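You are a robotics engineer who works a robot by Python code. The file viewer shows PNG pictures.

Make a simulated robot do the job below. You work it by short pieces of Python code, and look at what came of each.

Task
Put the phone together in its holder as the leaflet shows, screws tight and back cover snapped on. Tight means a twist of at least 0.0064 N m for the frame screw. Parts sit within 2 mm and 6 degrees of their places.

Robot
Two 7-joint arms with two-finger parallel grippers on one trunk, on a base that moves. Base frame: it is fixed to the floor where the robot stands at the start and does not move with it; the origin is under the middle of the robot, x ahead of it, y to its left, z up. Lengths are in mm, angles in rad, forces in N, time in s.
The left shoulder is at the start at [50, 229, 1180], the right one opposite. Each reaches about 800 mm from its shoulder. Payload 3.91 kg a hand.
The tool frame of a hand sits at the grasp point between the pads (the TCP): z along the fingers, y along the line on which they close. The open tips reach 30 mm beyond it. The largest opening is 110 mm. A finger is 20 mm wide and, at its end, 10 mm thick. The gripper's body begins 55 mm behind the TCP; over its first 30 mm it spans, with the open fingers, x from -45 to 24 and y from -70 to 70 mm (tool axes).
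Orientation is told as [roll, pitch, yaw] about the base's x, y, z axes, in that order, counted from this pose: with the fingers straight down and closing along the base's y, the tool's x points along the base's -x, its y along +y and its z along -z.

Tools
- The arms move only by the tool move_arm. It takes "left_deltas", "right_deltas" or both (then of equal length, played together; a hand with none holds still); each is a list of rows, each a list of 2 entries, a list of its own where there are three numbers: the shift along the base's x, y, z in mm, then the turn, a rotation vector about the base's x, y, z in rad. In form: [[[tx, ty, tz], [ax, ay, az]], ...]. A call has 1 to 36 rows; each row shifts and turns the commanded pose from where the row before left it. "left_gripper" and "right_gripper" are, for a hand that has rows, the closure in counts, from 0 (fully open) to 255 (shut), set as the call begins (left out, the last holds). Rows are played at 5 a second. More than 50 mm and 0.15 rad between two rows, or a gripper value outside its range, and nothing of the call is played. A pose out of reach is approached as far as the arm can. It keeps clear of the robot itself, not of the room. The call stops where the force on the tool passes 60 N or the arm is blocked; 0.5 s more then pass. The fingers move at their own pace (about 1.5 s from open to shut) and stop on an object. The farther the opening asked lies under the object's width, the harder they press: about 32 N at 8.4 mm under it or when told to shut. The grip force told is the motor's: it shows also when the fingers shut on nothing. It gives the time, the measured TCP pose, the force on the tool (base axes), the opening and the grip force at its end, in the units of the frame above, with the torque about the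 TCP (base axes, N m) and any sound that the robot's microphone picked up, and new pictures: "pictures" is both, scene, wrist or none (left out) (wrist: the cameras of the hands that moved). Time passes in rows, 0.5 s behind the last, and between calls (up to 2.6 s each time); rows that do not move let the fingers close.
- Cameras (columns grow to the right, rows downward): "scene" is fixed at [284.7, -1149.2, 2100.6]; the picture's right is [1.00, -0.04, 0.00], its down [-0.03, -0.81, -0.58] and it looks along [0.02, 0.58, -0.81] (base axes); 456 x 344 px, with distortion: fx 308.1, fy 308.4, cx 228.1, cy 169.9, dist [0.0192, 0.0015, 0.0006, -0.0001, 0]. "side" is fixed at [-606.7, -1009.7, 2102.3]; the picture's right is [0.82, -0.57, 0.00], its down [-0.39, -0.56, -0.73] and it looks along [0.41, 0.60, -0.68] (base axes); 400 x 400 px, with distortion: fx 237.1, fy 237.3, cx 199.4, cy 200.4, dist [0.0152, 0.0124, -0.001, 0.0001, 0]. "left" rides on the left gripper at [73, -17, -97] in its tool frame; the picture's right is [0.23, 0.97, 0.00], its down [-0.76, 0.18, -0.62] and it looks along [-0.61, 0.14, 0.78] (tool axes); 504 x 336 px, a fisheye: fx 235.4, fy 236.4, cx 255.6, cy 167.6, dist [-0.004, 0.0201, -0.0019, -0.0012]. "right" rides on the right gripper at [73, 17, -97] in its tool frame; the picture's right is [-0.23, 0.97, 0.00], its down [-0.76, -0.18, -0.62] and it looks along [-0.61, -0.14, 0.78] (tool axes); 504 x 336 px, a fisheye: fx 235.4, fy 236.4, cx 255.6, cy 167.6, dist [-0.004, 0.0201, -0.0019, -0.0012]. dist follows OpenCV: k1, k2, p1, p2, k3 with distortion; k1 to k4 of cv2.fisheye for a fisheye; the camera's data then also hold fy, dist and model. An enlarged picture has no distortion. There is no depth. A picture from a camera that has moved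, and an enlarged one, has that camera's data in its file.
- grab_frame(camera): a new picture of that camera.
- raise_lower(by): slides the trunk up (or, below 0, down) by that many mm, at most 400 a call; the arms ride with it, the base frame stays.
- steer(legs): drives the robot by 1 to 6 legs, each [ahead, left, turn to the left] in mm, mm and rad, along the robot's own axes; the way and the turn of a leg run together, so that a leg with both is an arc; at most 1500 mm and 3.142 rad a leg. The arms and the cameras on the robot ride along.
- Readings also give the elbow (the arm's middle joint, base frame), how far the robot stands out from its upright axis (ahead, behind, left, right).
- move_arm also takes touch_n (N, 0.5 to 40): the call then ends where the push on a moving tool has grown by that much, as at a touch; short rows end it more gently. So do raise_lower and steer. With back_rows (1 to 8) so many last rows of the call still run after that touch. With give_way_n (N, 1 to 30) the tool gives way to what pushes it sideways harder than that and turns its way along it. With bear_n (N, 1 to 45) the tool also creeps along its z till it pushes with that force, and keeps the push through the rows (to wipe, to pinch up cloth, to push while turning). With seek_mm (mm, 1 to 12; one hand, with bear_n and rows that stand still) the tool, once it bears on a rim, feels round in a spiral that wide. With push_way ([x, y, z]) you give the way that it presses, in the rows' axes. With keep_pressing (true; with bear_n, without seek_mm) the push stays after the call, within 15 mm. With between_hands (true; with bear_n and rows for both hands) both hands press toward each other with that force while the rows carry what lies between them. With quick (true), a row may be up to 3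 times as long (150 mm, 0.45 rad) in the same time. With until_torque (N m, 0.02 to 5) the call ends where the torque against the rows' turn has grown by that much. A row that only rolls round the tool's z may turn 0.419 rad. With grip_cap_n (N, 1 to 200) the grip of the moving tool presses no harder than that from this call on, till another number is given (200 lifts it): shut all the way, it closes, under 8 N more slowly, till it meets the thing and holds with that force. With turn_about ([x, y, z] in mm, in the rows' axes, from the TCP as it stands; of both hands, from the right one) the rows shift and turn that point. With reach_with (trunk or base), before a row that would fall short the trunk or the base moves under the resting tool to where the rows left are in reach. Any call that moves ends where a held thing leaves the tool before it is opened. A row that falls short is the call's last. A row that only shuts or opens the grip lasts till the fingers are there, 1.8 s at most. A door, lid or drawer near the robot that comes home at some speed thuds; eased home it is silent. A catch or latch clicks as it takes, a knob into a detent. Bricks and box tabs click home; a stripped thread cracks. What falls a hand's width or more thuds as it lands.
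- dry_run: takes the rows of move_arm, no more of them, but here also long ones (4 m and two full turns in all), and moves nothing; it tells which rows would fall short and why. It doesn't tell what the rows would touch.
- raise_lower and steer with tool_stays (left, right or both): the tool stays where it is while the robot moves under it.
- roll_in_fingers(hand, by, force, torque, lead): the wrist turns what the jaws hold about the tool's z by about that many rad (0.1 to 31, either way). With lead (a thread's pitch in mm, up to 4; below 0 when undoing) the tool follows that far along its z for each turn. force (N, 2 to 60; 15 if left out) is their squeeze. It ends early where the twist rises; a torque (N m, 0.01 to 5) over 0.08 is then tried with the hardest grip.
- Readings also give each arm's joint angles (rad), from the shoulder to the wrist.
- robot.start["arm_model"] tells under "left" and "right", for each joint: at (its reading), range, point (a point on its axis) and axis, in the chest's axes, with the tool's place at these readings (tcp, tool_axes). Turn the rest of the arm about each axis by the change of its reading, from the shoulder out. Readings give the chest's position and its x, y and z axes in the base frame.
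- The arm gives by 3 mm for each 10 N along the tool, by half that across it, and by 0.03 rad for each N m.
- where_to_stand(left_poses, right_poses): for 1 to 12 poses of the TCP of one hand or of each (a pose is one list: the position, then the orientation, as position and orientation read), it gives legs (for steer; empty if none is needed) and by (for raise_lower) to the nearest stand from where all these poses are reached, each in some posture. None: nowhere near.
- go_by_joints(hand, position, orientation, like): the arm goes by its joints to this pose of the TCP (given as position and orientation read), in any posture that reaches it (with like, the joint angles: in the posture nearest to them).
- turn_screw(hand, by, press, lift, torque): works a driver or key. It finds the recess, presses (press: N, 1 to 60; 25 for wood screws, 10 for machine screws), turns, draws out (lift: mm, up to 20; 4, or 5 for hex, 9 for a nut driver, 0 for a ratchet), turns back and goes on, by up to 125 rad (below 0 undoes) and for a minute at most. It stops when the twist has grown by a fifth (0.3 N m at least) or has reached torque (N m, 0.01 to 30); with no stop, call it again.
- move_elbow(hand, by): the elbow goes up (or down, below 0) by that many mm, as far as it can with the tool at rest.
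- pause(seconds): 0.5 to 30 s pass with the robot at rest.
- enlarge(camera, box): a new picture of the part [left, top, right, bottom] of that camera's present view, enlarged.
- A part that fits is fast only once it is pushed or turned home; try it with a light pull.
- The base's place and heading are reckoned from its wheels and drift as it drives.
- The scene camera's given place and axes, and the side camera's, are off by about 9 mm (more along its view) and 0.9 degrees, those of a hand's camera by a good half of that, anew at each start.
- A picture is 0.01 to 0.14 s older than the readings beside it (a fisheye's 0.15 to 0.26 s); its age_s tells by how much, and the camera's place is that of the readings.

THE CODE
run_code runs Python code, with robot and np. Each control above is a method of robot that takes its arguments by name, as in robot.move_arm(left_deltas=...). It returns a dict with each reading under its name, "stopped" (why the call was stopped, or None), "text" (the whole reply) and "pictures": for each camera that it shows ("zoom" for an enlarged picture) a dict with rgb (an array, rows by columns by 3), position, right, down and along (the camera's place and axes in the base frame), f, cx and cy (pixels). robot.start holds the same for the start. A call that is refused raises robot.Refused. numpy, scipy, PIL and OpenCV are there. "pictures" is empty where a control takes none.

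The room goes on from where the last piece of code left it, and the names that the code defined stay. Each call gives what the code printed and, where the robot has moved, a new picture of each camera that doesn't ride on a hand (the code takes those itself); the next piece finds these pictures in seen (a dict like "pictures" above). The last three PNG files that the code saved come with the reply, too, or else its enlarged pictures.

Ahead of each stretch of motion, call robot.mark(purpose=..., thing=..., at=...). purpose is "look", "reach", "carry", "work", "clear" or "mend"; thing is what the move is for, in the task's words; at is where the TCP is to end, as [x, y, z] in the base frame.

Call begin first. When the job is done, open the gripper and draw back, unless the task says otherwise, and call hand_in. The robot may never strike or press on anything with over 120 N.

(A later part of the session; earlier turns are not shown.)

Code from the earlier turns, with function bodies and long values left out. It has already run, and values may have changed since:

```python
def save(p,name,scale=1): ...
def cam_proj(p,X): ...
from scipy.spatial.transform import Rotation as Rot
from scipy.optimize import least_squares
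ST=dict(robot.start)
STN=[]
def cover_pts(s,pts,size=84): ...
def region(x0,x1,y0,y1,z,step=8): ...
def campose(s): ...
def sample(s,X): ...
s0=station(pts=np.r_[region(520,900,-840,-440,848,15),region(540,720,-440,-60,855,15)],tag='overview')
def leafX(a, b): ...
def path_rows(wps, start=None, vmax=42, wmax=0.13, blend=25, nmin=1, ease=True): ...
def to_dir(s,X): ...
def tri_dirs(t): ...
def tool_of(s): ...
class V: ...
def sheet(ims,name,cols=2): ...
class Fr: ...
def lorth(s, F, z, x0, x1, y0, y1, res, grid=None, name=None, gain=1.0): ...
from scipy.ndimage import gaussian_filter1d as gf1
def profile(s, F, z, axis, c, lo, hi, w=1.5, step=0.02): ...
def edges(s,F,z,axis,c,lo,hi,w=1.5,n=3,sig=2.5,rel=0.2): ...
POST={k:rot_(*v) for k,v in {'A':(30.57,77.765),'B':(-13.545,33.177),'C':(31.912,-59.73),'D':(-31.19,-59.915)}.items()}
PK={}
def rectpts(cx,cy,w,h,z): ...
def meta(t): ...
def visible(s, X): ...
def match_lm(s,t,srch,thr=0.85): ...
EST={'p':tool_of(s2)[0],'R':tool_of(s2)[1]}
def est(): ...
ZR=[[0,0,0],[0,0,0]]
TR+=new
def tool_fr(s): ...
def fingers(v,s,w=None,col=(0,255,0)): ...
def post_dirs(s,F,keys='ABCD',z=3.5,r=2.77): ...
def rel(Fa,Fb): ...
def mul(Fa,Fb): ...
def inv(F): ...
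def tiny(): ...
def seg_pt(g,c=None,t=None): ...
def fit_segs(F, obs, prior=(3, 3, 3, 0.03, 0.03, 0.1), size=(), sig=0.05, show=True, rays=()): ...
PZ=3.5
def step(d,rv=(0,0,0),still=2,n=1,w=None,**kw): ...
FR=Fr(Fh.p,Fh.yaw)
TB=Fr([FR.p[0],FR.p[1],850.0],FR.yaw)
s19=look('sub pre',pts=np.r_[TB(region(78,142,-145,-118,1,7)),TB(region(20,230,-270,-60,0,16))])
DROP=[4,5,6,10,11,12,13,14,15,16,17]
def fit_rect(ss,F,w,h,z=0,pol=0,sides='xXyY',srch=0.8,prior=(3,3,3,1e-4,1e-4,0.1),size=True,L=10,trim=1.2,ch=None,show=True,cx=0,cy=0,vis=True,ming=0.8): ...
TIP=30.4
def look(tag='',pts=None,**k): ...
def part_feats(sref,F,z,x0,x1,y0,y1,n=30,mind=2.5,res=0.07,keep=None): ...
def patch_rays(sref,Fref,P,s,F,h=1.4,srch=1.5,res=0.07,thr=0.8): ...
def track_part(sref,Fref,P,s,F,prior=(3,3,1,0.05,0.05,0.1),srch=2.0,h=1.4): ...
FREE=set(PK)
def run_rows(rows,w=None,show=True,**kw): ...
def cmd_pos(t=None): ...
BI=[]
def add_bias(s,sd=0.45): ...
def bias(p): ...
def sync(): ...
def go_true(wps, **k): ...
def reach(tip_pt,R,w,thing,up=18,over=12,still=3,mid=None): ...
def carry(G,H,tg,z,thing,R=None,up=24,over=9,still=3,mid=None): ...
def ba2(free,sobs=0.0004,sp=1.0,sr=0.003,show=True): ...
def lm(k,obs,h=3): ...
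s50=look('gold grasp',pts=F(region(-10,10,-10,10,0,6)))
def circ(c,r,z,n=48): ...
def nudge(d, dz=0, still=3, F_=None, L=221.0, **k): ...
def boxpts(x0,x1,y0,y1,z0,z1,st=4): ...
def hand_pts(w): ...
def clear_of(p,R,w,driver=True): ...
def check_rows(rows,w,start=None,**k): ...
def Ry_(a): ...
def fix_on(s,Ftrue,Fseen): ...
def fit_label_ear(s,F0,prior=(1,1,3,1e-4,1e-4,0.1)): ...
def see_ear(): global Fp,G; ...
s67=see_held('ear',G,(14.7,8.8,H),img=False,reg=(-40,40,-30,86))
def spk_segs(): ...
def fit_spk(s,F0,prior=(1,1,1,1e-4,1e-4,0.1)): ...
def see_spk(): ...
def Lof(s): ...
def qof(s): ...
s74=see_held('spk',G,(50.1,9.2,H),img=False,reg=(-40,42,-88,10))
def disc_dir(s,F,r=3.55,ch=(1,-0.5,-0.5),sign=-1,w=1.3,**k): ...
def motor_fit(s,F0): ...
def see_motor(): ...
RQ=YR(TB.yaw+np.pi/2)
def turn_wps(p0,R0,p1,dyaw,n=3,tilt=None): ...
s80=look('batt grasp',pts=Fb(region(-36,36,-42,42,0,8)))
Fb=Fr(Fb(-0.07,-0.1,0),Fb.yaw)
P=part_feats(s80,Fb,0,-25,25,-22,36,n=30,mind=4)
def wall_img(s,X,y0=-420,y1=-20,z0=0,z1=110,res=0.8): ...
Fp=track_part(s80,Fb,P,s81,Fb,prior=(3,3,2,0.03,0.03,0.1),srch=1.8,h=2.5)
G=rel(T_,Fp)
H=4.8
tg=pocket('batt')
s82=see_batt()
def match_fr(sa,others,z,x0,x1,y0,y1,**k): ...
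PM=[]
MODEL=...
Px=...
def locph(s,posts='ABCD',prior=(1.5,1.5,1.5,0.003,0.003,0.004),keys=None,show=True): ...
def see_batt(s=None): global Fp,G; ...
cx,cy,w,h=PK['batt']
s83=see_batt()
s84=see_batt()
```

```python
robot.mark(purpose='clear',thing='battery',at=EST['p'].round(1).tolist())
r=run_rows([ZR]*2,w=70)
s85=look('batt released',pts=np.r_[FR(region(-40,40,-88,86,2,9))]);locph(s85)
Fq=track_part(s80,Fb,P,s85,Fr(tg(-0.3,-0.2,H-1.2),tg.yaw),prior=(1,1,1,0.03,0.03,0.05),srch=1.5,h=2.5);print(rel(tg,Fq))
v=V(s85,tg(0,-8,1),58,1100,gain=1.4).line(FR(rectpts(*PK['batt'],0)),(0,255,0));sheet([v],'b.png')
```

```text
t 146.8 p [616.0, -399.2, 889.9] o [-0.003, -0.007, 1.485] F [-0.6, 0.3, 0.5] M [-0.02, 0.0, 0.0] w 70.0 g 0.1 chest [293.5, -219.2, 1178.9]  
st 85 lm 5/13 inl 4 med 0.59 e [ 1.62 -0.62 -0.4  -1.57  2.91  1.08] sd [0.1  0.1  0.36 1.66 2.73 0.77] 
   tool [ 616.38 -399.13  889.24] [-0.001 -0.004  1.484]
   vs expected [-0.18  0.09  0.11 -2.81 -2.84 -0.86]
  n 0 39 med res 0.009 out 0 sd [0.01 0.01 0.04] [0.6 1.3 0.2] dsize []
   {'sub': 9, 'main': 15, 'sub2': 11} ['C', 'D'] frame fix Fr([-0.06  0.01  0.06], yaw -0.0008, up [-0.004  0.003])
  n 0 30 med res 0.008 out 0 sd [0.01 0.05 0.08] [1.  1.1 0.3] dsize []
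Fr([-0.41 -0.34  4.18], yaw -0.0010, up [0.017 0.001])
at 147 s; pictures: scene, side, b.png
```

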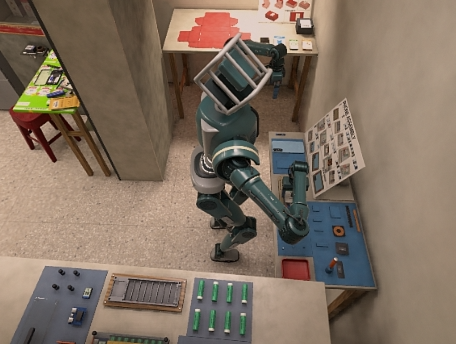

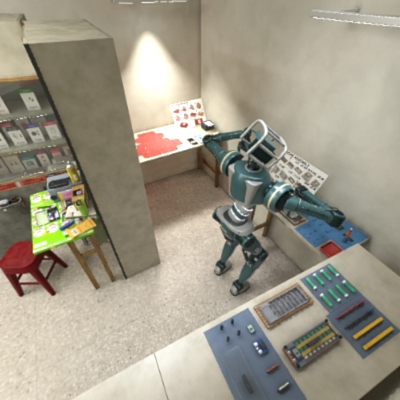

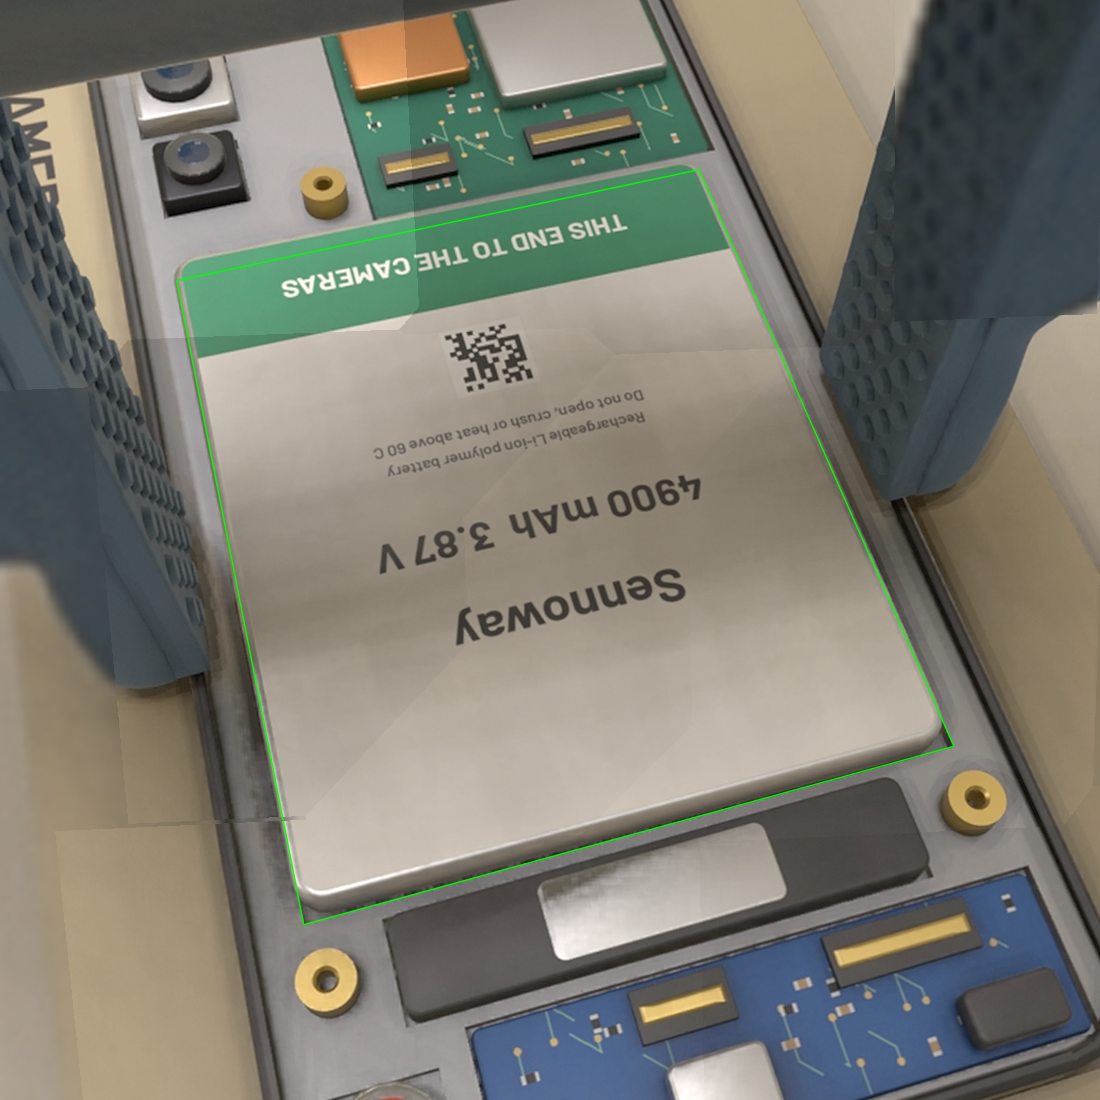

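```python
robot.mark(purpose='work',thing='battery',at=(EST['p']+FR.R@[3.9,0,0]).round(1).tolist())
d=FR.R@[3.9,0,0]
r=run_rows([[(d*0.7).tolist(),[0,0,0]],[(d*0.3).tolist(),[0,0,0]],ZR,[(-d*0.4).tolist(),[0,0,0]],ZR,ZR])
s86=look('batt nudged',pts=np.r_[FR(region(-40,40,-88,86,2,9))]);locph(s86)
Fq=track_part(s80,Fb,P,s86,Fr(tg(0,-0.2,H-1.2),tg.yaw),prior=(1,1,1,0.03,0.03,0.05),srch=1.5,h=2.5);print(rel(tg,Fq));tiny()
```

```text
t 148.1 p [616.6, -398.2, 890.3] o [-0.003, -0.007, 1.485] F [-0.1, -0.2, -0.3] M [0.02, -0.02, 0.03] w 70.0 g 0.0 chest [293.5, -219.2, 1178.9]  
st 86 lm 5/13 inl 4 med 0.56 e [ 2.67  1.71  0.87 -1.38  1.21 -0.52] sd [0.1  0.1  0.35 1.65 2.74 0.76] 
   tool [ 618.59 -398.77  887.95] [-0.003 -0.004  1.483]
   vs expected [-0.31  0.67 -1.2  -3.52 -5.5  -1.36]
  n 0 41 med res 0.009 out 1 sd [0.01 0.01 0.04] [0.6 1.2 0.2] dsize []
   {'sub': 9, 'main': 15, 'sub2': 11} ['B', 'C', 'D'] frame fix Fr([-0.01 -0.01 -0.09], yaw -0.0006, up [-0.002  0.002])
  n 0 30 med res 0.008 out 0 sd [0.01 0.04 0.08] [1.  1.1 0.3] dsize []
Fr([-0.16 -0.19  3.4 ], yaw 0.0007, up [ 0.002 -0.003])
at 148 s; pictures: scene, side, t.png
```

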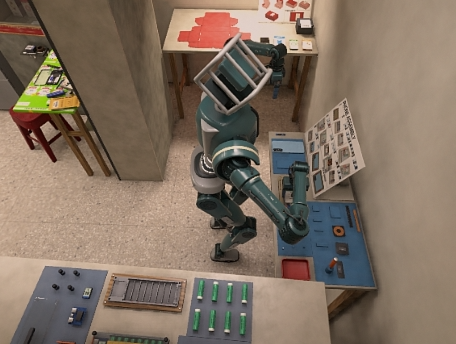

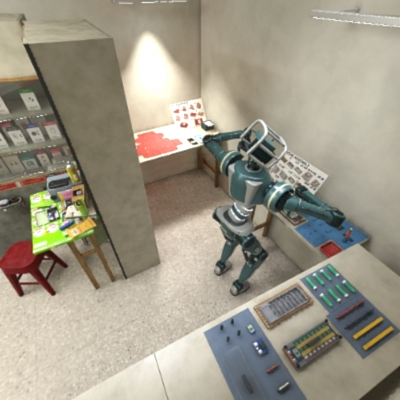

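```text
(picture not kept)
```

```python
def press2(X,thing,side=1,clear=3.5,depth=2.2,xo=0,yo=4.5,w=None,R=None,rest=1,lift=True):
    R=EST['R'] if R is None else R;ww=ST['right_gripper_width'] if w is None else w
    p=np.array(X)-R@np.array([xo,side*(ww/2+yo),TIP]);c=cmd_pos();q=p-bias(p)
    robot.mark(purpose='work',thing=thing,at=p.round(1).tolist())
    rows=[[[0,0,float(max(q[2]+clear-c[2],0))],[0,0,0]]] if lift else []
    a=c+(rows[0][0] if lift else 0);rows+=path_rows([(q+[0,0,clear],R)],start=(a,EST['R']),vmax=20,nmin=1)
    rows+=[[[0,0,-(clear+depth)*f],[0,0,0]] for f in(0.6,0.4)]+[ZR]*rest
    return run_rows(rows,w)
add_bias(s86)
r=press2(tg(-3,0,3.45),'battery',side=1,depth=2.5)
```

```text
t 149.4 p [651.7, -400.3, 890.7] o [-0.002, -0.006, 1.484] F [-0.4, -1.1, 5.8] M [-0.07, 0.24, 0.06] w 69.6 g 0.0 chest [293.2, -219.1, 1179.0]  ['heard: snap']
at 149 s; pictures: scene, side
```

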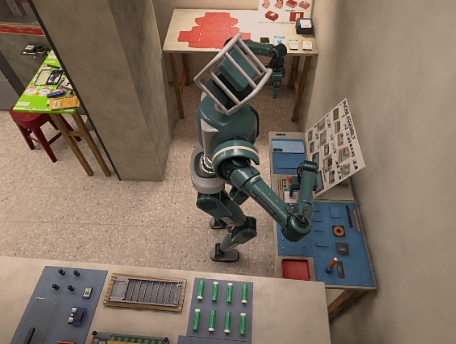

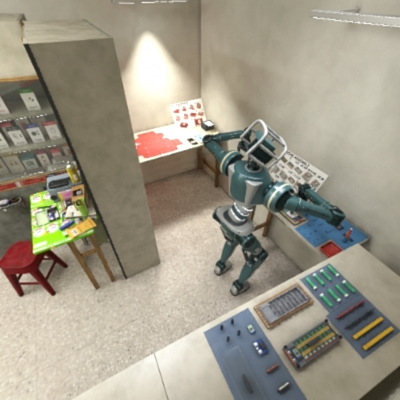

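```python
FREE.discard('batt');sync()
MODEL['batt']=(s86,Fq,P,2.5)
```

```text
at 149 s; pictures: none, as the robot has not moved
```

```python
def fixed_station(cam,pts,size=None):
    f=robot.grab_frame(camera=cam)['pictures'][cam];s={'id':-1,'cam':cam,'full':dict(f),'tiles':[]}
    s['C']=np.array(f['position'],float);U,_,Vt=np.linalg.svd(np.array([f['right'],f['down'],f['along']]).T);s['R']=U@Vt
    if cam in FIX: s['Cb'],s['Rb']=FIX[cam]
    more_tiles(s,pts,size);return s
def more_tiles(s,pts,size=None):
    f=s['full'];Hh,Ww=f['rgb'].shape[:2];size=size or Ww//6
    g=dict(f);g.update(position=np.zeros(3),right=[1,0,0],down=[0,1,0],along=[0,0,1]);D=to_dir(s,np.array(pts,float).reshape(-1,3));uv=cam_proj(g,D)
    ok=(uv[:,0]>2)&(uv[:,0]<Ww-2)&(uv[:,1]>2)&(uv[:,1]<Hh-2);uv=uv[ok];D=D[ok];done=np.zeros(len(uv),bool)
    def cov(t):
        u=t['cx']+t['f']*D[:,0]/D[:,2];v=t['cy']+t['f']*D[:,1]/D[:,2];h,w=t['rgb'].shape[:2];return (u>10)&(u<w-10)&(v>10)&(v<h-10)
    for t in s['tiles']: done|=cov(t)
    while not done.all():
        i=np.where(~done)[0];rest=uv[i];j=np.argmin(rest[:,1]+0.3*rest[:,0]);near=rest[(np.abs(rest-rest[j])<size*0.85).all(1)]
        lo=near.min(0);hi=np.minimum(near.max(0),np.maximum(lo+size*0.85,rest[j]));lo=np.maximum(lo,hi-size*0.85);c=(lo+hi)/2
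        x0=int(np.clip(c[0]-size/2,0,Ww-size));y0=int(np.clip(c[1]-size/2,0,Hh-size))
        t=dict(robot.enlarge(camera=s['cam'],box=[x0,y0,x0+size,y0+size])['pictures']['zoom']);s['tiles'].append(t);done|=cov(t);done[i[j]]=True
FIX={}
sc=fixed_station('scene',np.r_[TB(region(-110,340,-430,440,-8,30)),leafX(*np.meshgrid(np.arange(-40,410,40),np.arange(0,330,40))).reshape(-1,3)])
print(len(sc['tiles']),sc['tiles'][0]['rgb'].shape,sc['tiles'][0]['f'])
lorth(sc,TB,-8,-120,400,-460,460,0.6,grid=50,name='a.png',gain=1.2)
save(sc['full'],'b.png',3)
```

```text
8 (347, 456, 3) 1410.6
at 149 s; pictures: a.png, b.png
```

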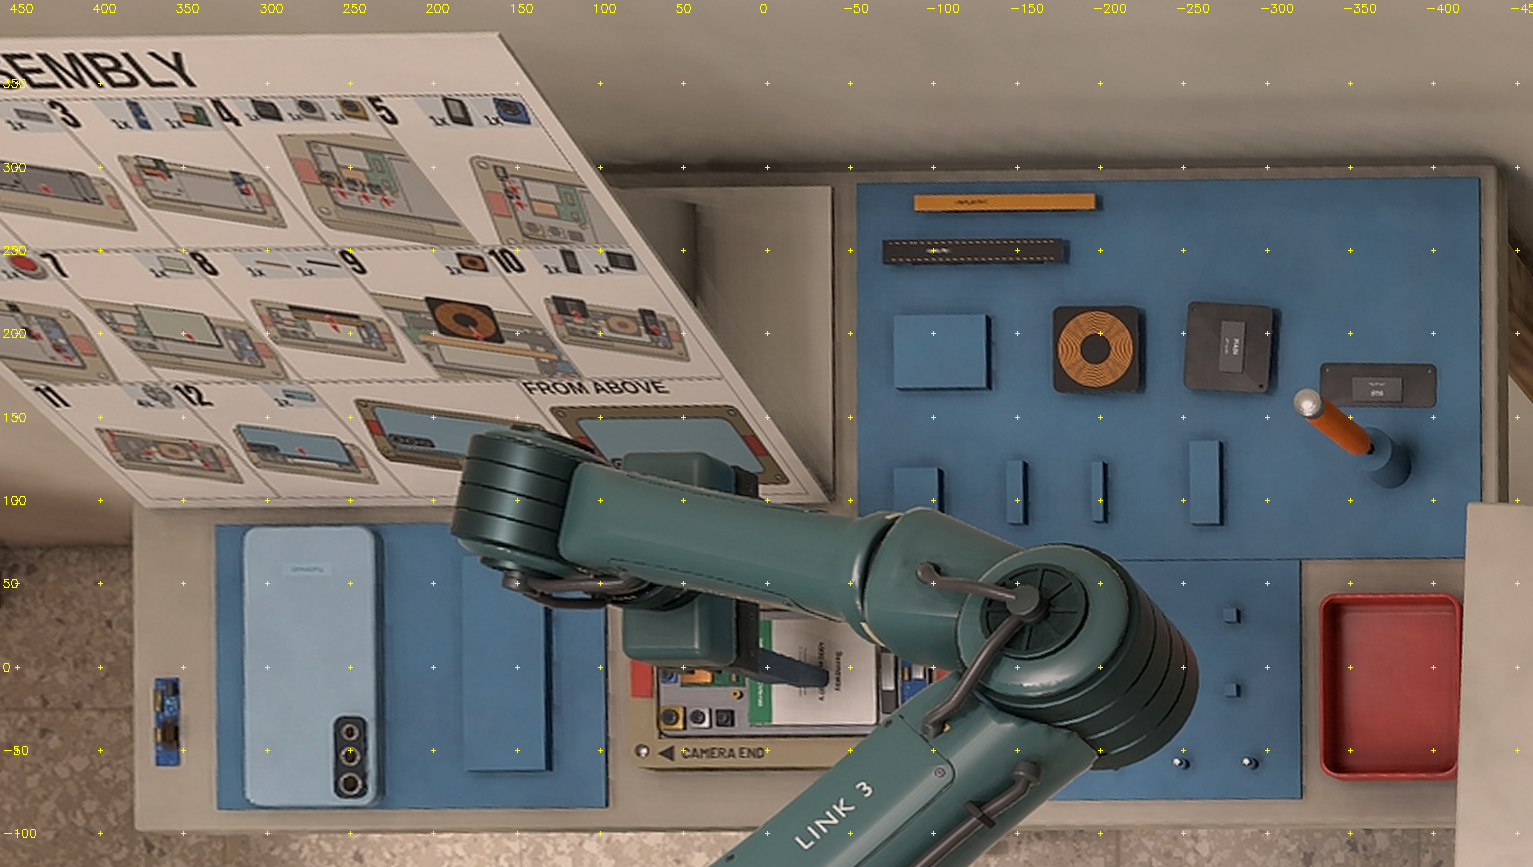

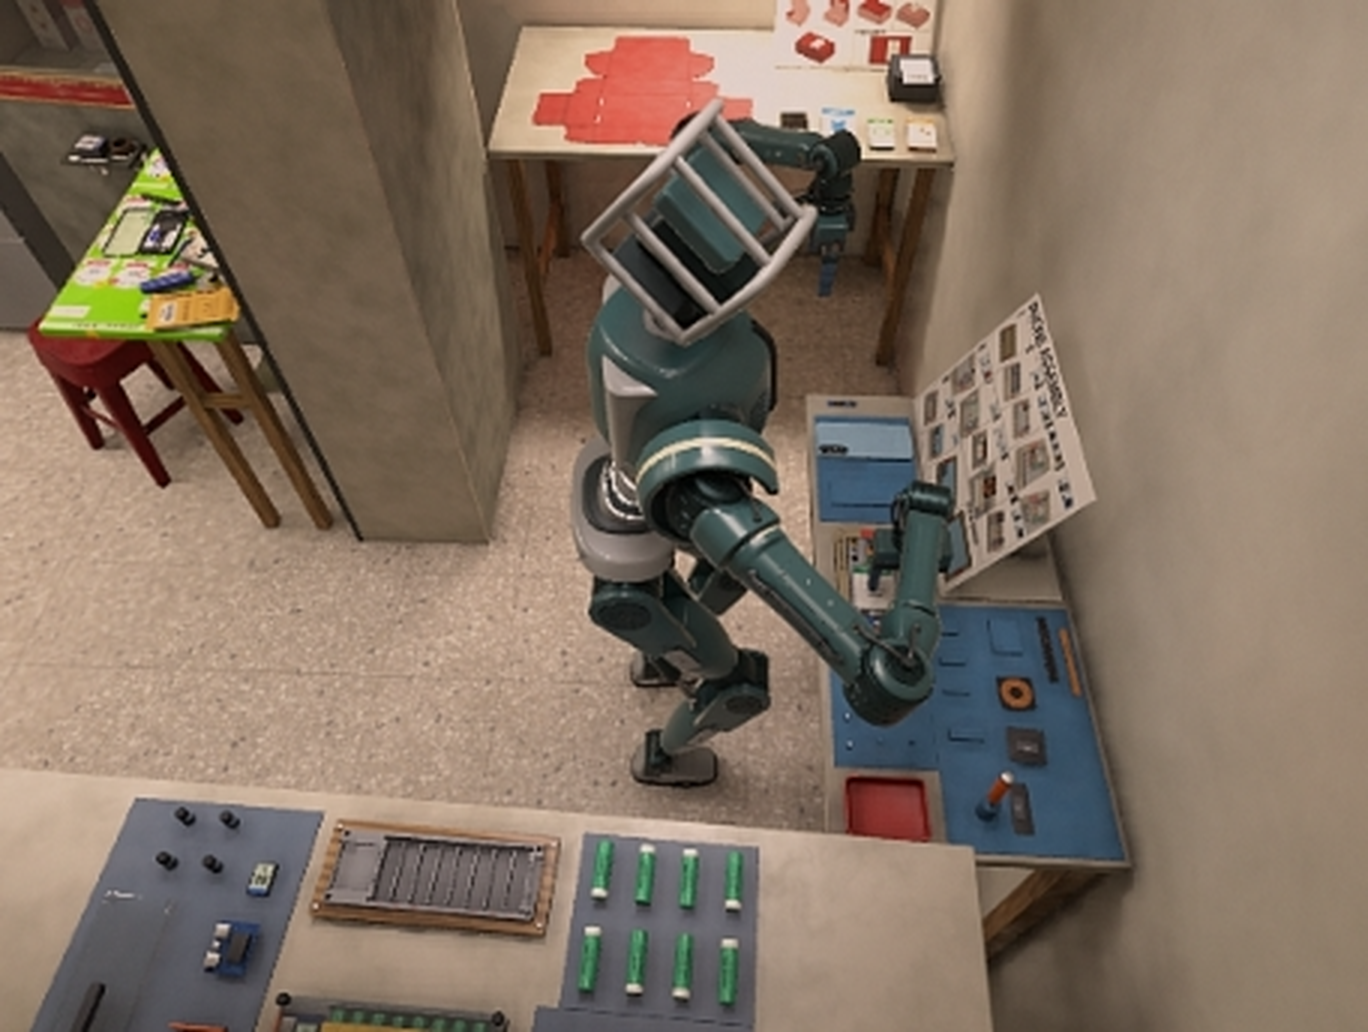

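```python
def calib_fixed(s,Xs,Ds,sobs=0.0002):
    Xs=np.array(Xs);Ds=np.array(Ds)
    def put(e): s['Cb']=s['C']+e[:3];s['Rb']=Rot.from_rotvec(e[3:]*1e-3).as_matrix()@s['R']
    def f(e): put(e);return np.r_[((to_dir(s,Xs)-Ds)/sobs).ravel(),e[:3]/9,e[3:]/12]
    q=least_squares(f,np.zeros(6),loss='soft_l1');q=least_squares(f,q.x,loss='cauchy',f_scale=2);put(q.x)
    r=np.linalg.norm(to_dir(s,Xs)-Ds,axis=1)/sobs;print('  n',len(Xs),'med',np.median(r).round(2),'e',q.x.round(1),'sd',np.sqrt(np.diag(np.linalg.inv(q.jac.T@q.jac))).round(1))
    FIX[s['cam']]=(s['Cb'],s['Rb'])
sc=fixed_station('scene',np.r_[TB(region(-110,340,-430,440,-8,25)),leafX(*np.meshgrid(np.arange(-40,410,30),np.arange(0,330,30))).reshape(-1,3)],size=56)
def px2(u,v): return TB(400-v*0.6,460-u*0.6,-8)
rough=[((1095,348),TB(197.6,-181.5,-1)),((671,716),FR(-27.3,72.3,4.6)),((1232,346),TB(200,-266,2)),((1180,762),TB(-53.5,-230,2.4))]
calib_fixed(sc,[x for _,x in rough],[to_dir(sc,px2(*p)) for p,_ in rough],0.001)
def auto_fixed(s,srch):
    Xs=[];Ds=[]
    for t in TR:
        if len(t)<2 or not meta(t)['alive']: continue
        X=tri_dirs(t)
        if not sample(s,X[None,None])[1].all(): continue
        d=match_lm(s,t,srch,thr=0.8)
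        if d is not None: Xs.append(X);Ds.append(d)
    calib_fixed(s,Xs,Ds);return np.array(Xs)
for k in(8,4): Xs=auto_fixed(sc,k)
print(TB.inv(Xs).min(0),TB.inv(Xs).max(0))
more_tiles(sc,TB(region(200,420,600,1500,-850,60)),56)
lorth(sc,TB,-850.3+8,150,500,700,1700,0.8,grid=50,name='b.png',gain=1.5)
lorth(sc,TB,-9,240,360,-440,0,0.3,grid=20,name='a.png',gain=1.3);
```

```text
n 4 med 1.22 e [ 1.2 -0.3 19.4  8.8  1.2 -4.3] sd [ 7.7  7.7 10.7  6.6  6.   5. ]
  n 93 med 0.32 e [ 5.5 -7.3 12.4 15.3  4.3 -3.1] sd [1.1 0.7 0.9 0.6 0.8 0.3]
  n 94 med 0.34 e [ 5.6 -7.4 12.3 15.5  4.3 -3.1] sd [1.1 0.7 0.9 0.6 0.8 0.3]
[ -51.779 -267.435   -1.186] [256.795 391.196 191.401]
at 149 s; pictures: b.png, a.png
```

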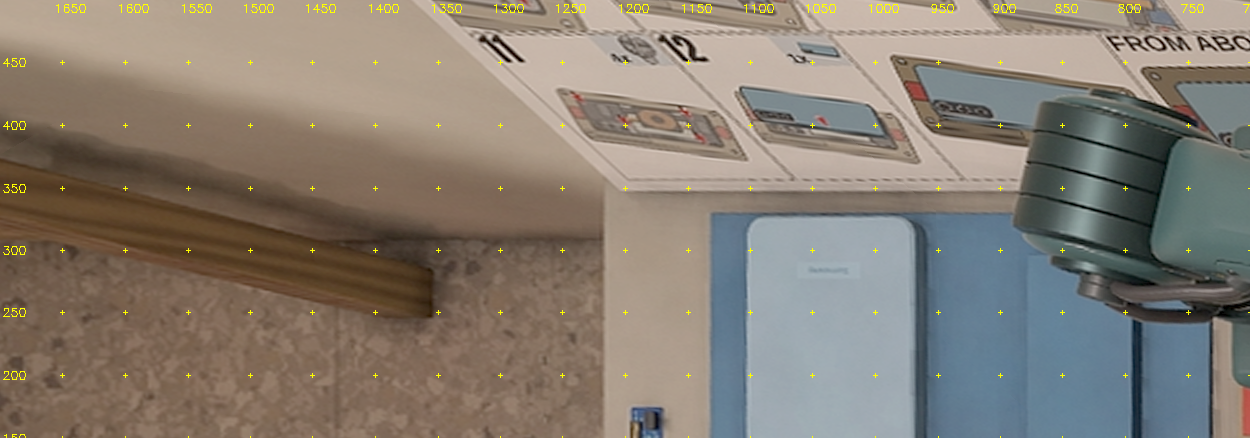

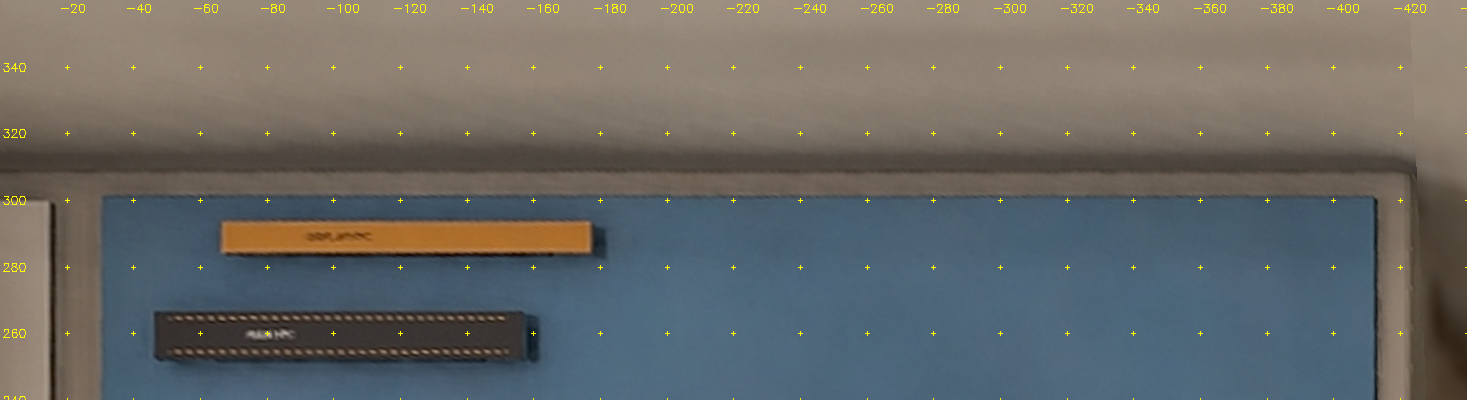

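```python
WALL=309.5
KB=Fr(TB(256.5,-105.7,-1.5),TB.yaw);KO=Fr(TB(286,-126,-1.5),TB.yaw)
KB,wb,hb=fit_rect([s80,s19,s0,sc],KB,13.8,109.3,prior=(3,3,3,1e-4,1e-4,0.1),srch=1.2,L=15,sides='XyY');print(TB.inv(KB.p),KB.yaw-TB.yaw,wb,hb)
KO,wo,ho=fit_rect([s80,s19,s0,sc],KO,9.5,109.3,prior=(3,3,3,1e-4,1e-4,0.1),srch=1.2,L=15,pol=-1,ch=[0.7,0,-0.7]);print(TB.inv(KO.p),KO.yaw-TB.yaw,wo,ho)
vv=[]
for K_,w_,h_ in((KB,13.8,hb),(KO,wo,ho)):
    for s,e in((s80,-1),(s19,-1),(s19,1),(s50,-1)):
        vv.append(V(s,K_(0,e*(h_/2-5),-2),13,400,gain=1.7).line(K_(rectpts(0,0,w_,h_,0))))
sheet(vv,'a.png',4)
a=lorth(s86,FR,0.15,-10,32,-76,-64,0.04,grid=2,gain=1.3);b=lorth(s86,FR,0.6,-10,32,29,41,0.04,grid=2,gain=1.3);a2=lorth(s74,FR,0.15,-10,32,-76,-64,0.04,grid=2,gain=1.3);b2=lorth(s67,FR,0.6,-10,32,29,41,0.04,grid=2,gain=1.3)
sheet([b,b2,a,a2],'b.png',4)
```

```text
n 16 0 med res 0.054 out 1 sd [0.95 0.02 0.08] [0.1 0.1 0.9] dsize [ 0.02 -0.02]
[ 256.3   -105.475   -1.653] 0.017129804130665963 13.76 110.0
  n 36 0 med res 0.039 out 0 sd [0.06 0.95 0.07] [0.1 0.1 0.5] dsize [ 0.01 -0.  ]
[ 285.744 -125.88    -1.422] 0.0018715214823051274 9.28 109.27
at 149 s; pictures: a.png, b.png
```

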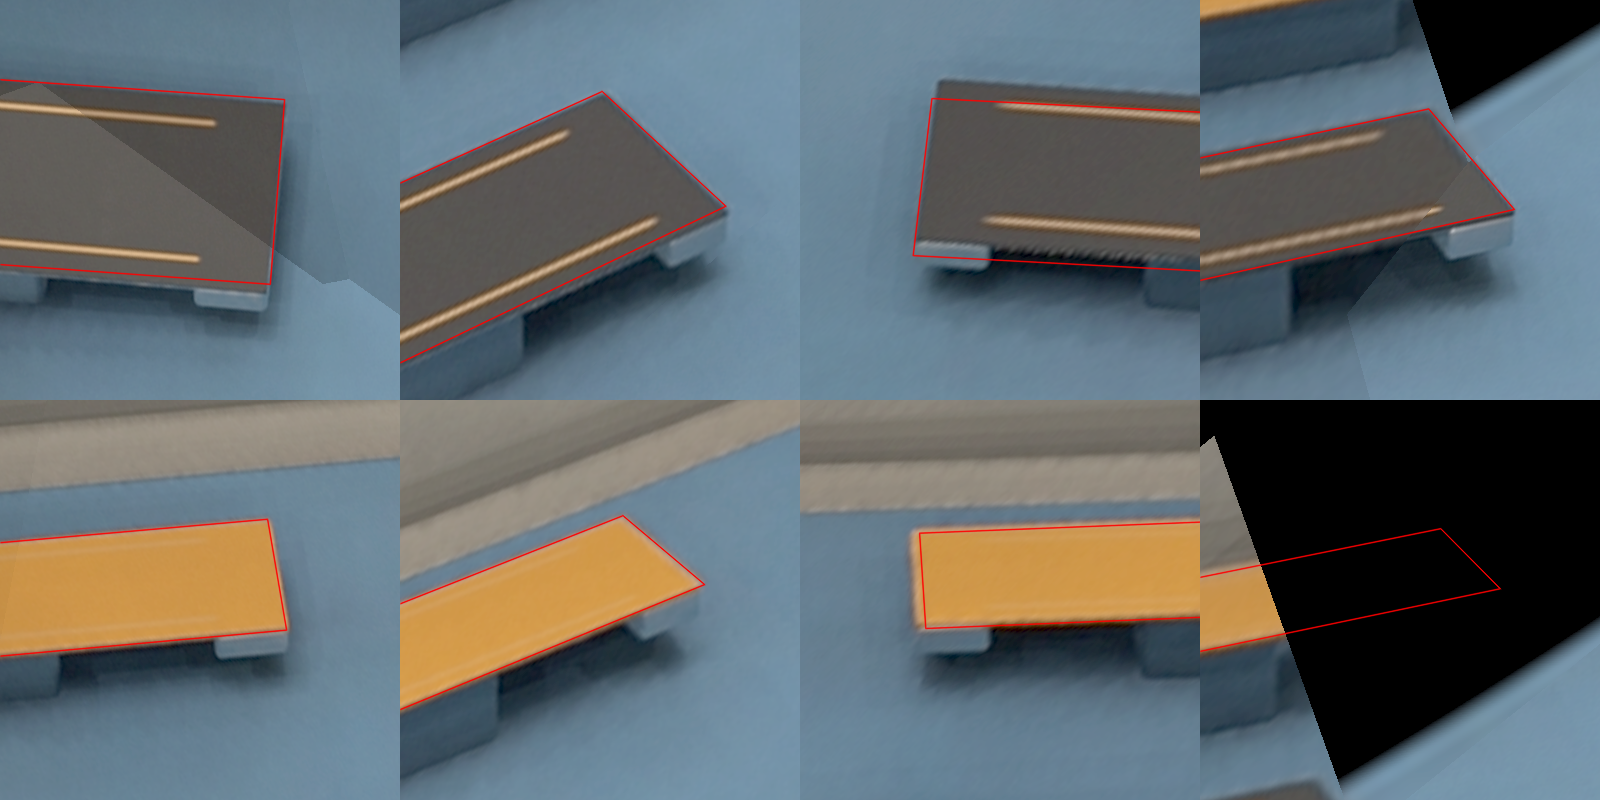

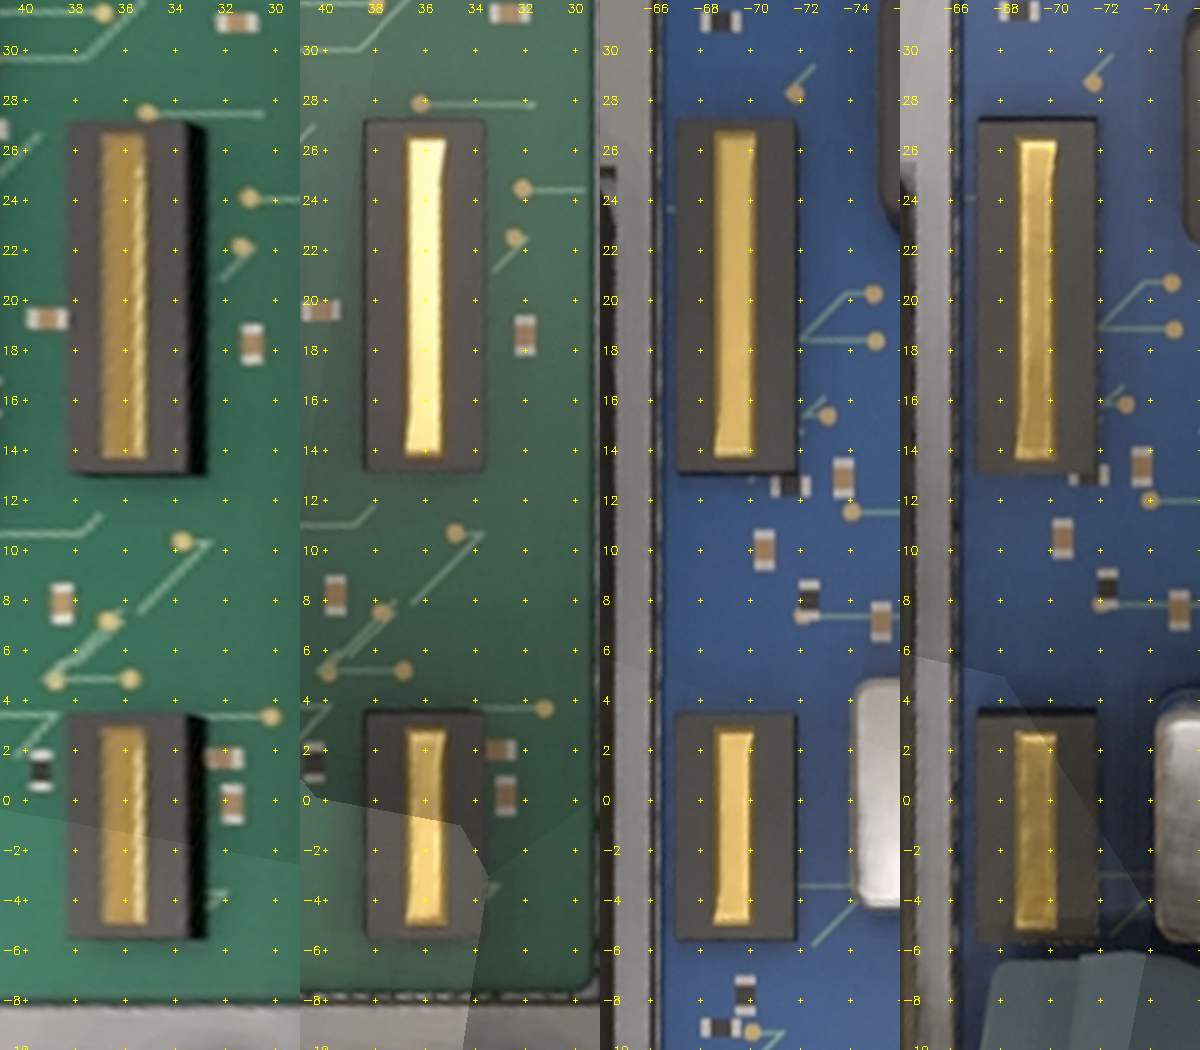

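```python
SOCK={'black':Fr(FR(20.2,-16.7,0),FR.yaw),'orange':Fr(FR(-1.05,-16.7,0),FR.yaw)}
KB=Fr(TB(256.0,-105.5,-1.6),TB.yaw+0.002)
def lean(phi,R=None): return Rot.from_rotvec(-phi*TB.R[:,1]).as_matrix()@(RQ if R is None else R)
RB=lean(0.085);pK=KB(0,0,-1.5)-RB@[0,0,TIP];print(clear_of(pK,RB,20))
c=est();wps=[(c[0]+[0,0,20],c[1]),(TB(110,-102,58),c[1]),(pK+TB.R@[-14,0,22],RB),(pK+TB.R@[-2,0,11],RB)]
rows=path_rows(wps,start=c,blend=25);check_rows(rows,20)
robot.mark(purpose='reach',thing='black cable (MAIN FPC)',at=pK.round(1).tolist())
r=go_true(wps,tail=(pK+[0,0,3.5],[0.45,0.35,0.2]),still=3,w=20.5,blend=25)
s87=look('black fpc pre',pts=np.r_[KB(region(-10,10,-60,30,0,7)),TB(region(275,300,-185,-66,-3,8))])
T_=tool_fr(s87);print('tips',KB.inv(T_(0,0,TIP)).round(2))
v=V(s87,KB(8,-25,-1),48,1000,gain=1.5).line(KB(rectpts(0,0,13.9,110,0))).line(KO(rectpts(0,0,9.28,109.8,0)));fingers(v,s87)
sheet([v],'a.png');save(s87['full'],'b.png',2)
```

```text
[172.498 188.055  26.771   5.949  -4.798]
clear: driver, its stand, leaflet, wall, lowest z [154.4 185.8  24.8   7.9   6.2] at [4 5 4 7 7] of 8
t 152.3 p [860.6, -509.3, 884.0] o [-0.088, 0.002, 1.485] F [0.6, -0.6, 0.3] M [0.01, 0.01, 0.01] w 20.8 g 0.0 chest [293.5, -219.2, 1179.3]  
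st 87 lm 4/10 inl 3 med 0.54 e [ 3.47 -0.58 -0.81 -0.04 -1.19  0.46] sd [0.13 0.13 0.14 3.35 3.47 0.99] 
   tool [ 861.94 -510.48  882.06] [-0.091  0.004  1.484]
   vs expected [ 0.27 -0.32  1.06 -4.54 -6.16 -0.94]
tips [ 0.49 -0.42  3.08]
at 152 s; pictures: scene, side, a.png, b.png
```

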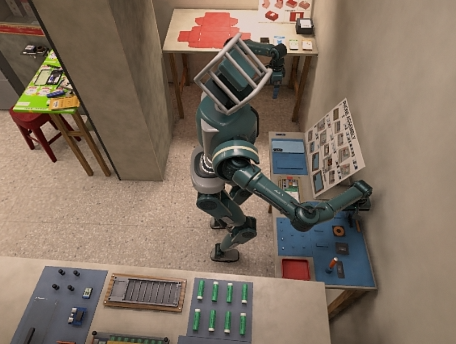

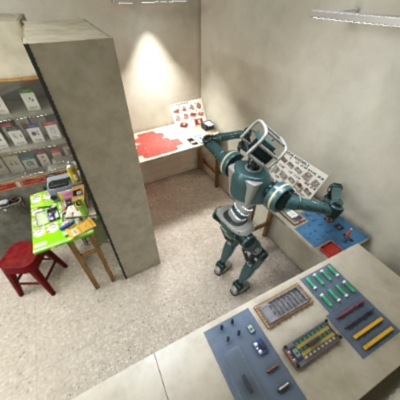

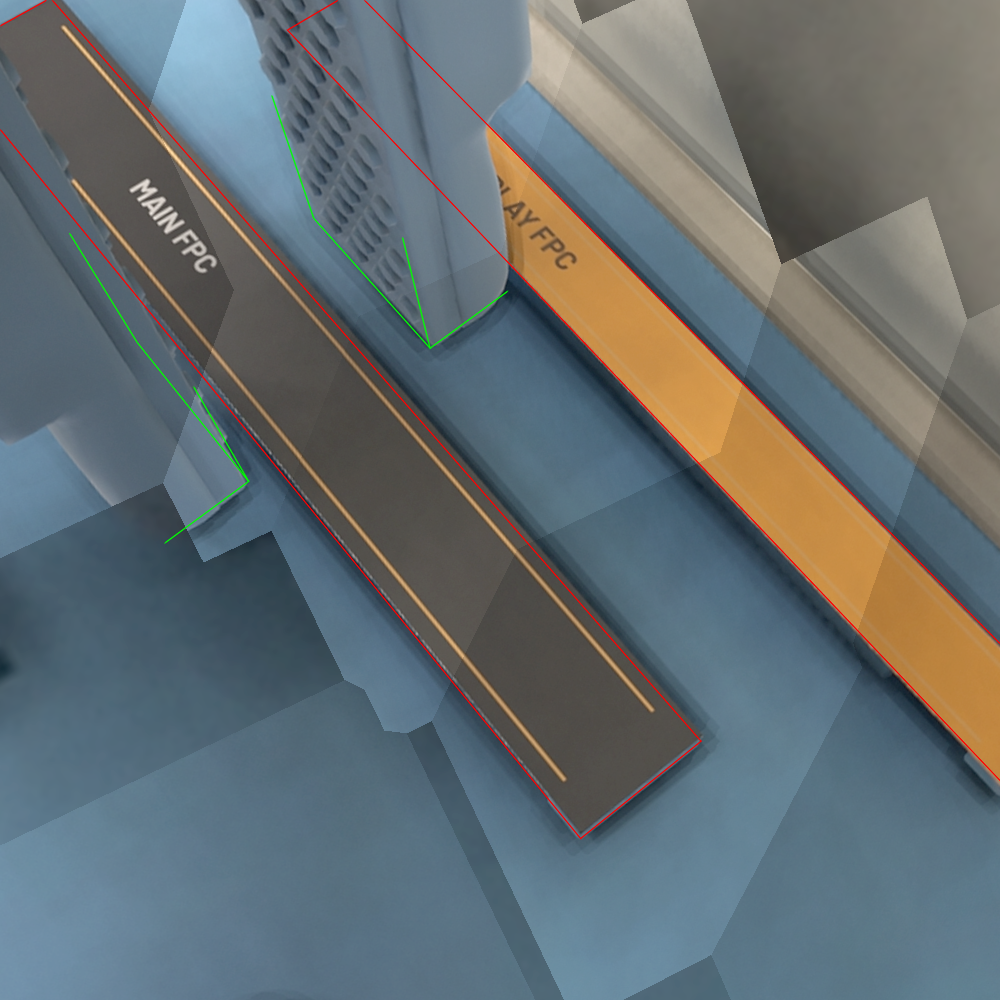

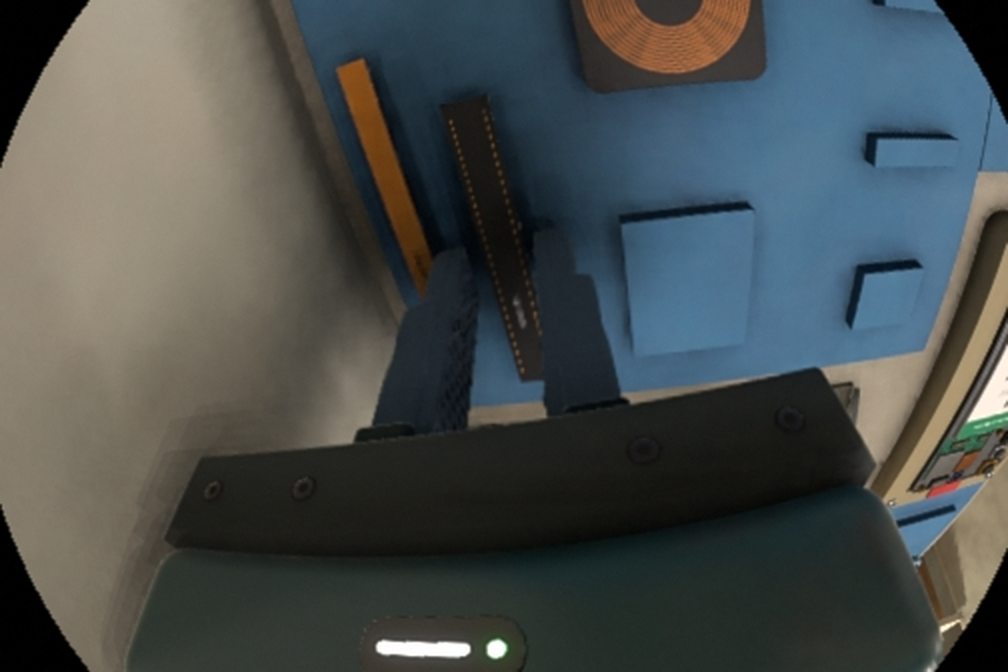

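```python
DROP.add(87) if isinstance(DROP,set) else DROP.append(87)
cover_pts(s87,KB(region(-8,8,20,58,0,7)));cover_pts(s87,KO(region(-12,12,-62,-40,-3,7)))
KF=Fr(TB(270,-115,-1.5),TB.yaw)
PF=np.r_[part_feats(s80,KF,0,-22,-6,-48,30,n=10,mind=2.5),part_feats(s80,KF,0,10,21,-68,24,n=14,mind=2.5)];print(PF.round(1).T)
for s in (s19,s0,s87):
    F2=track_part(s80,KF,PF,s,KF,prior=(3,3,3,0.002,0.002,0.01),srch=1.5,h=2.0);print(s['id'],rel(KF,F2))
def ridge(s,F,z,c,lo,hi,w=1.2,ch=(1,0.3,-0.6)):
    o,pr=profile(s,F,z,0,c,lo,hi,w);g=gf1(pr@np.array(ch),6);g=np.maximum(g-(g.min()+g.max())/2,0);return round(float((o*g).sum()/g.sum()),2)
for s in (s87,s80,s19):
    print(s['id'],[(ridge(s,KB,0,-5.3,y,y+10),ridge(s,KB,0,5.3,y,y+10)) for y in(-48,-30,-10)],edges(s,KB,0,1,-55,-4,4,1.5,n=2),edges(s,KB,0,0,6.9,-45,-20,n=2),edges(s,KB,0,0,-6.9,-45,-20,n=3))
sheet([V(s87,KO(0,-50,-2),13,700,gain=1.6),V(s87,KB(0,-50,-2),13,700,gain=1.8)],'a.png')
```

```text
[[-12.9 -18.4  -8.2 -21.5  -6.5 -20.6  -8.2  -8.3  15.4  16.4  16.4  15.7  14.8  16.5  10.9  11.6  10.7  11.6  20.4  20.2]
 [ 23.1 -41.  -41.  -41.2 -45.3 -45.3 -32.2 -21.6  18.    3.2  13.4   9.4   5.5   0.3 -60.8 -65.4 -51.  -15.8 -65.5  -7.7]
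 [  0.    0.    0.    0.    0.    0.    0.    0.    0.    0.    0.    0.    0.    0.    0.    0.    0.    0.    0.    0. ]]
  n 0 8 med res 0.013 out 0 sd [0.08 0.04 0.09] [0.8 1.  0.7] dsize []
19 Fr([ 0.27 -0.16 -0.07], yaw 0.0022, up [-0.003 -0.005])
  n 0 7 med res 0.021 out 3 sd [0.17 0.03 0.18] [1.6 1.5 1.5] dsize []
0 Fr([ 1.44  0.24 -1.35], yaw -0.0047, up [-0.002  0.002])
  n 0 9 med res 0.031 out 5 sd [0.03 0.02 0.06] [1.2 1.5 0.5] dsize []
87 Fr([ 0.01  0.28 -0.31], yaw -0.0036, up [-0.007 -0.002])
87 [(-4.73, 5.46), (-4.66, 5.52), (-4.54, 5.61)] [(-55.11, 10.0), (-54.73, -6.7)] [(5.42, 3.9), (5.66, -13.3)] [(-6.77, 9.2), (-6.56, -6.7)]
80 [(-4.44, 5.73), (-4.46, 5.72), (-4.45, 5.72)] [(-55.11, 3.6), (-54.9, -3.2)] [(5.55, 12.5), (5.9, -12.5)] [(-6.71, 3.0), (-6.47, -3.4), (-6.25, 0.8)]
19 [(-4.34, 5.84), (-4.29, 5.91), (-4.24, 6.0)] [(-54.93, -4.1)] [(5.67, 10.8), (6.1, -10.9)] [(-6.76, 2.2), (-6.42, -1.9), (-6.12, 1.1)]
at 152 s; pictures: a.png
```

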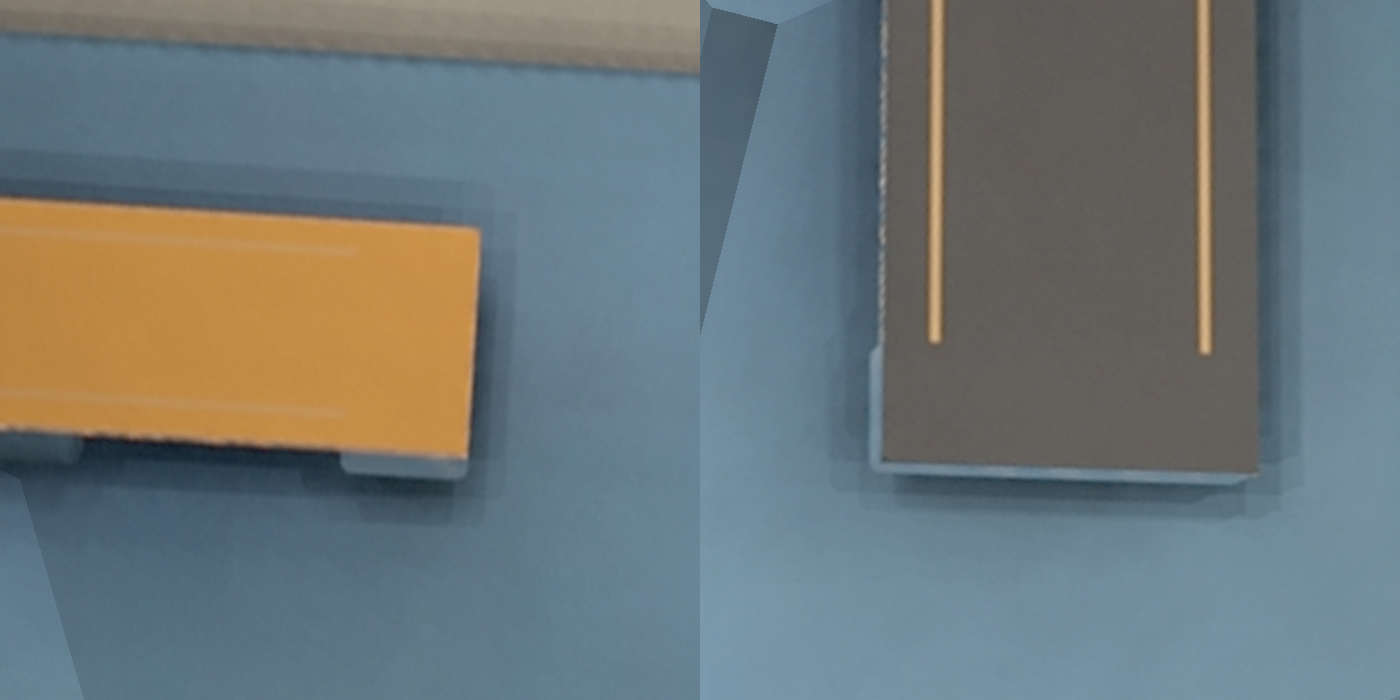

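```python
def ridge_obs(s,F,ys,half=5.09,w=1.2,L=6,ch=(1,0.3,-0.6),sides=(-1,1)):
    obs=[]
    for y in ys:
        for sg in sides:
            g=dict(ax=0,sg=sg,c=sg*half,lo=y,hi=y+L,z=0,pol=0,name='l',side='x')
            if not all(visible(s,F(sg*half,yy,0)) for yy in(y,y+L)): continue
            obs.append((s,g,to_dir(s,F(seg_pt(g,ridge(s,F,0,sg*half,y,y+L,w,ch)))),1))
    return obs
KB2=Fr(KB(0.62,0.0,0),KB.yaw-0.004);PT=part_feats(s87,KB2,0,-3.5,3.5,12,29,n=6,mind=2)
def line_end(s,F,x,y,w=1.5):
    o,pr=profile(s,F,0,1,y,x-0.15,x+0.15,w);g=gf1(pr@np.array([1,0.3,-0.6]),3,order=1);return o[g.argmax()]
print([line_end(s87,KB2,x,-50.2) for x in(-5.09,5.09)],edges(s87,KB2,0,1,-55,-4,4,1.5,n=2))
def fit_black(s,F,prior=(2,2,1.5,0.05,0.1,0.05),text=True):
    for w_ in(1.5,0.7):
        obs=ridge_obs(s,F,range(-49,-10,7),w=w_)
        rays=[(s,np.array([x,YE,0]),to_dir(s,F(ridge(s,F,0,x,YE+0.5,YE+3,w_),line_end(s,F,ridge(s,F,0,x,YE+0.5,YE+3,w_),YE,w_+0.5),0))) for x in(-5.09,5.09)]
        if text: rays+=patch_rays(s87,KB2,PT,s,F,h=1.6,srch=w_+0.3)
        F,_=fit_segs(F,obs,prior,rays=rays,sig=0.03,show=w_<1)
    return F
YE=float(np.mean([line_end(s87,KB2,x,-50.2) for x in(-5.09,5.09)]))
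print(rel(KB2,fit_black(s87,KB2)))
add_bias(s87);EST['p']=EST['p']+[0,0,0.25]
r=step([0.0,0,-4.8],n=2,still=0)
r=run_rows([ZR]*2,w=12.0)
s88=look('black fpc gripped',pts=np.r_[KB(region(-10,10,-60,30,0,7)),KO(region(-8,8,-60,30,0,8))]);DROP.add(88) if isinstance(DROP,set) else DROP.append(88)
T_=tool_fr(s88);Fp=fit_black(s88,KB2);G=rel(T_,Fp);print(rel(KB2,Fp),G.p,Rot.from_matrix(G.R).as_euler('xyz'),'tips',Fp.inv(T_([[0,7,TIP],[0,-7,TIP]])).round(2))
v=V(s88,KB(0,-20,-1),42,1000,gain=1.6).line(Fp(rectpts(0,0,14.2,110,0))).line(KO(rectpts(0,0,9.28,109.8,0)));sheet([v],'a.png')
```

```text
[np.float64(-50.24), np.float64(-50.24)] [(-55.11, 10.0), (-54.73, -6.6)]
  n 12 8 med res 0.007 out 0 sd [0.05 0.08 0.21] [ 4.5 11.1  1. ] dsize []
Fr([-0.03  0.02 -0.05], yaw -0.0011, up [-0.003 -0.001])
t 153.1 p [861.2, -509.8, 878.9] o [-0.088, 0.002, 1.485] F [0.8, -0.6, -0.8] M [-0.02, 0.03, -0.06] w 20.8 g 0.0 chest [293.6, -219.2, 1179.3]  
t 154.4 p [859.8, -509.2, 880.3] o [-0.088, 0.002, 1.485] F [-0.7, 0.1, -0.5] M [-0.04, -0.02, 0.01] w 14.7 g 1.7 chest [293.5, -219.1, 1179.3] stopped in row 2 (right hand): the held thing left the tool; the commanded pose is now the measured one ['stopped in row 2 (right hand): the held thing left the tool; the commanded pose is now the measured one']
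few landmarks 1
   vs expected [-2.98 -0.21  0.   -0.2   2.5   0.7 ]
  n 11 2 med res 0.015 out 6 sd [0.14 0.14 1.07] [24.  14.7  1.3] dsize []
Fr([ 0.31 -0.68  1.04], yaw -0.0086, up [-0.221  0.128]) [ 0.27  -4.986 29.72 ] [ 3.019  0.137 -1.56 ] tips [[-11.97   0.02   0.97]
 [  1.9    0.41  -0.91]]
at 155 s; pictures: scene, side, a.png
```

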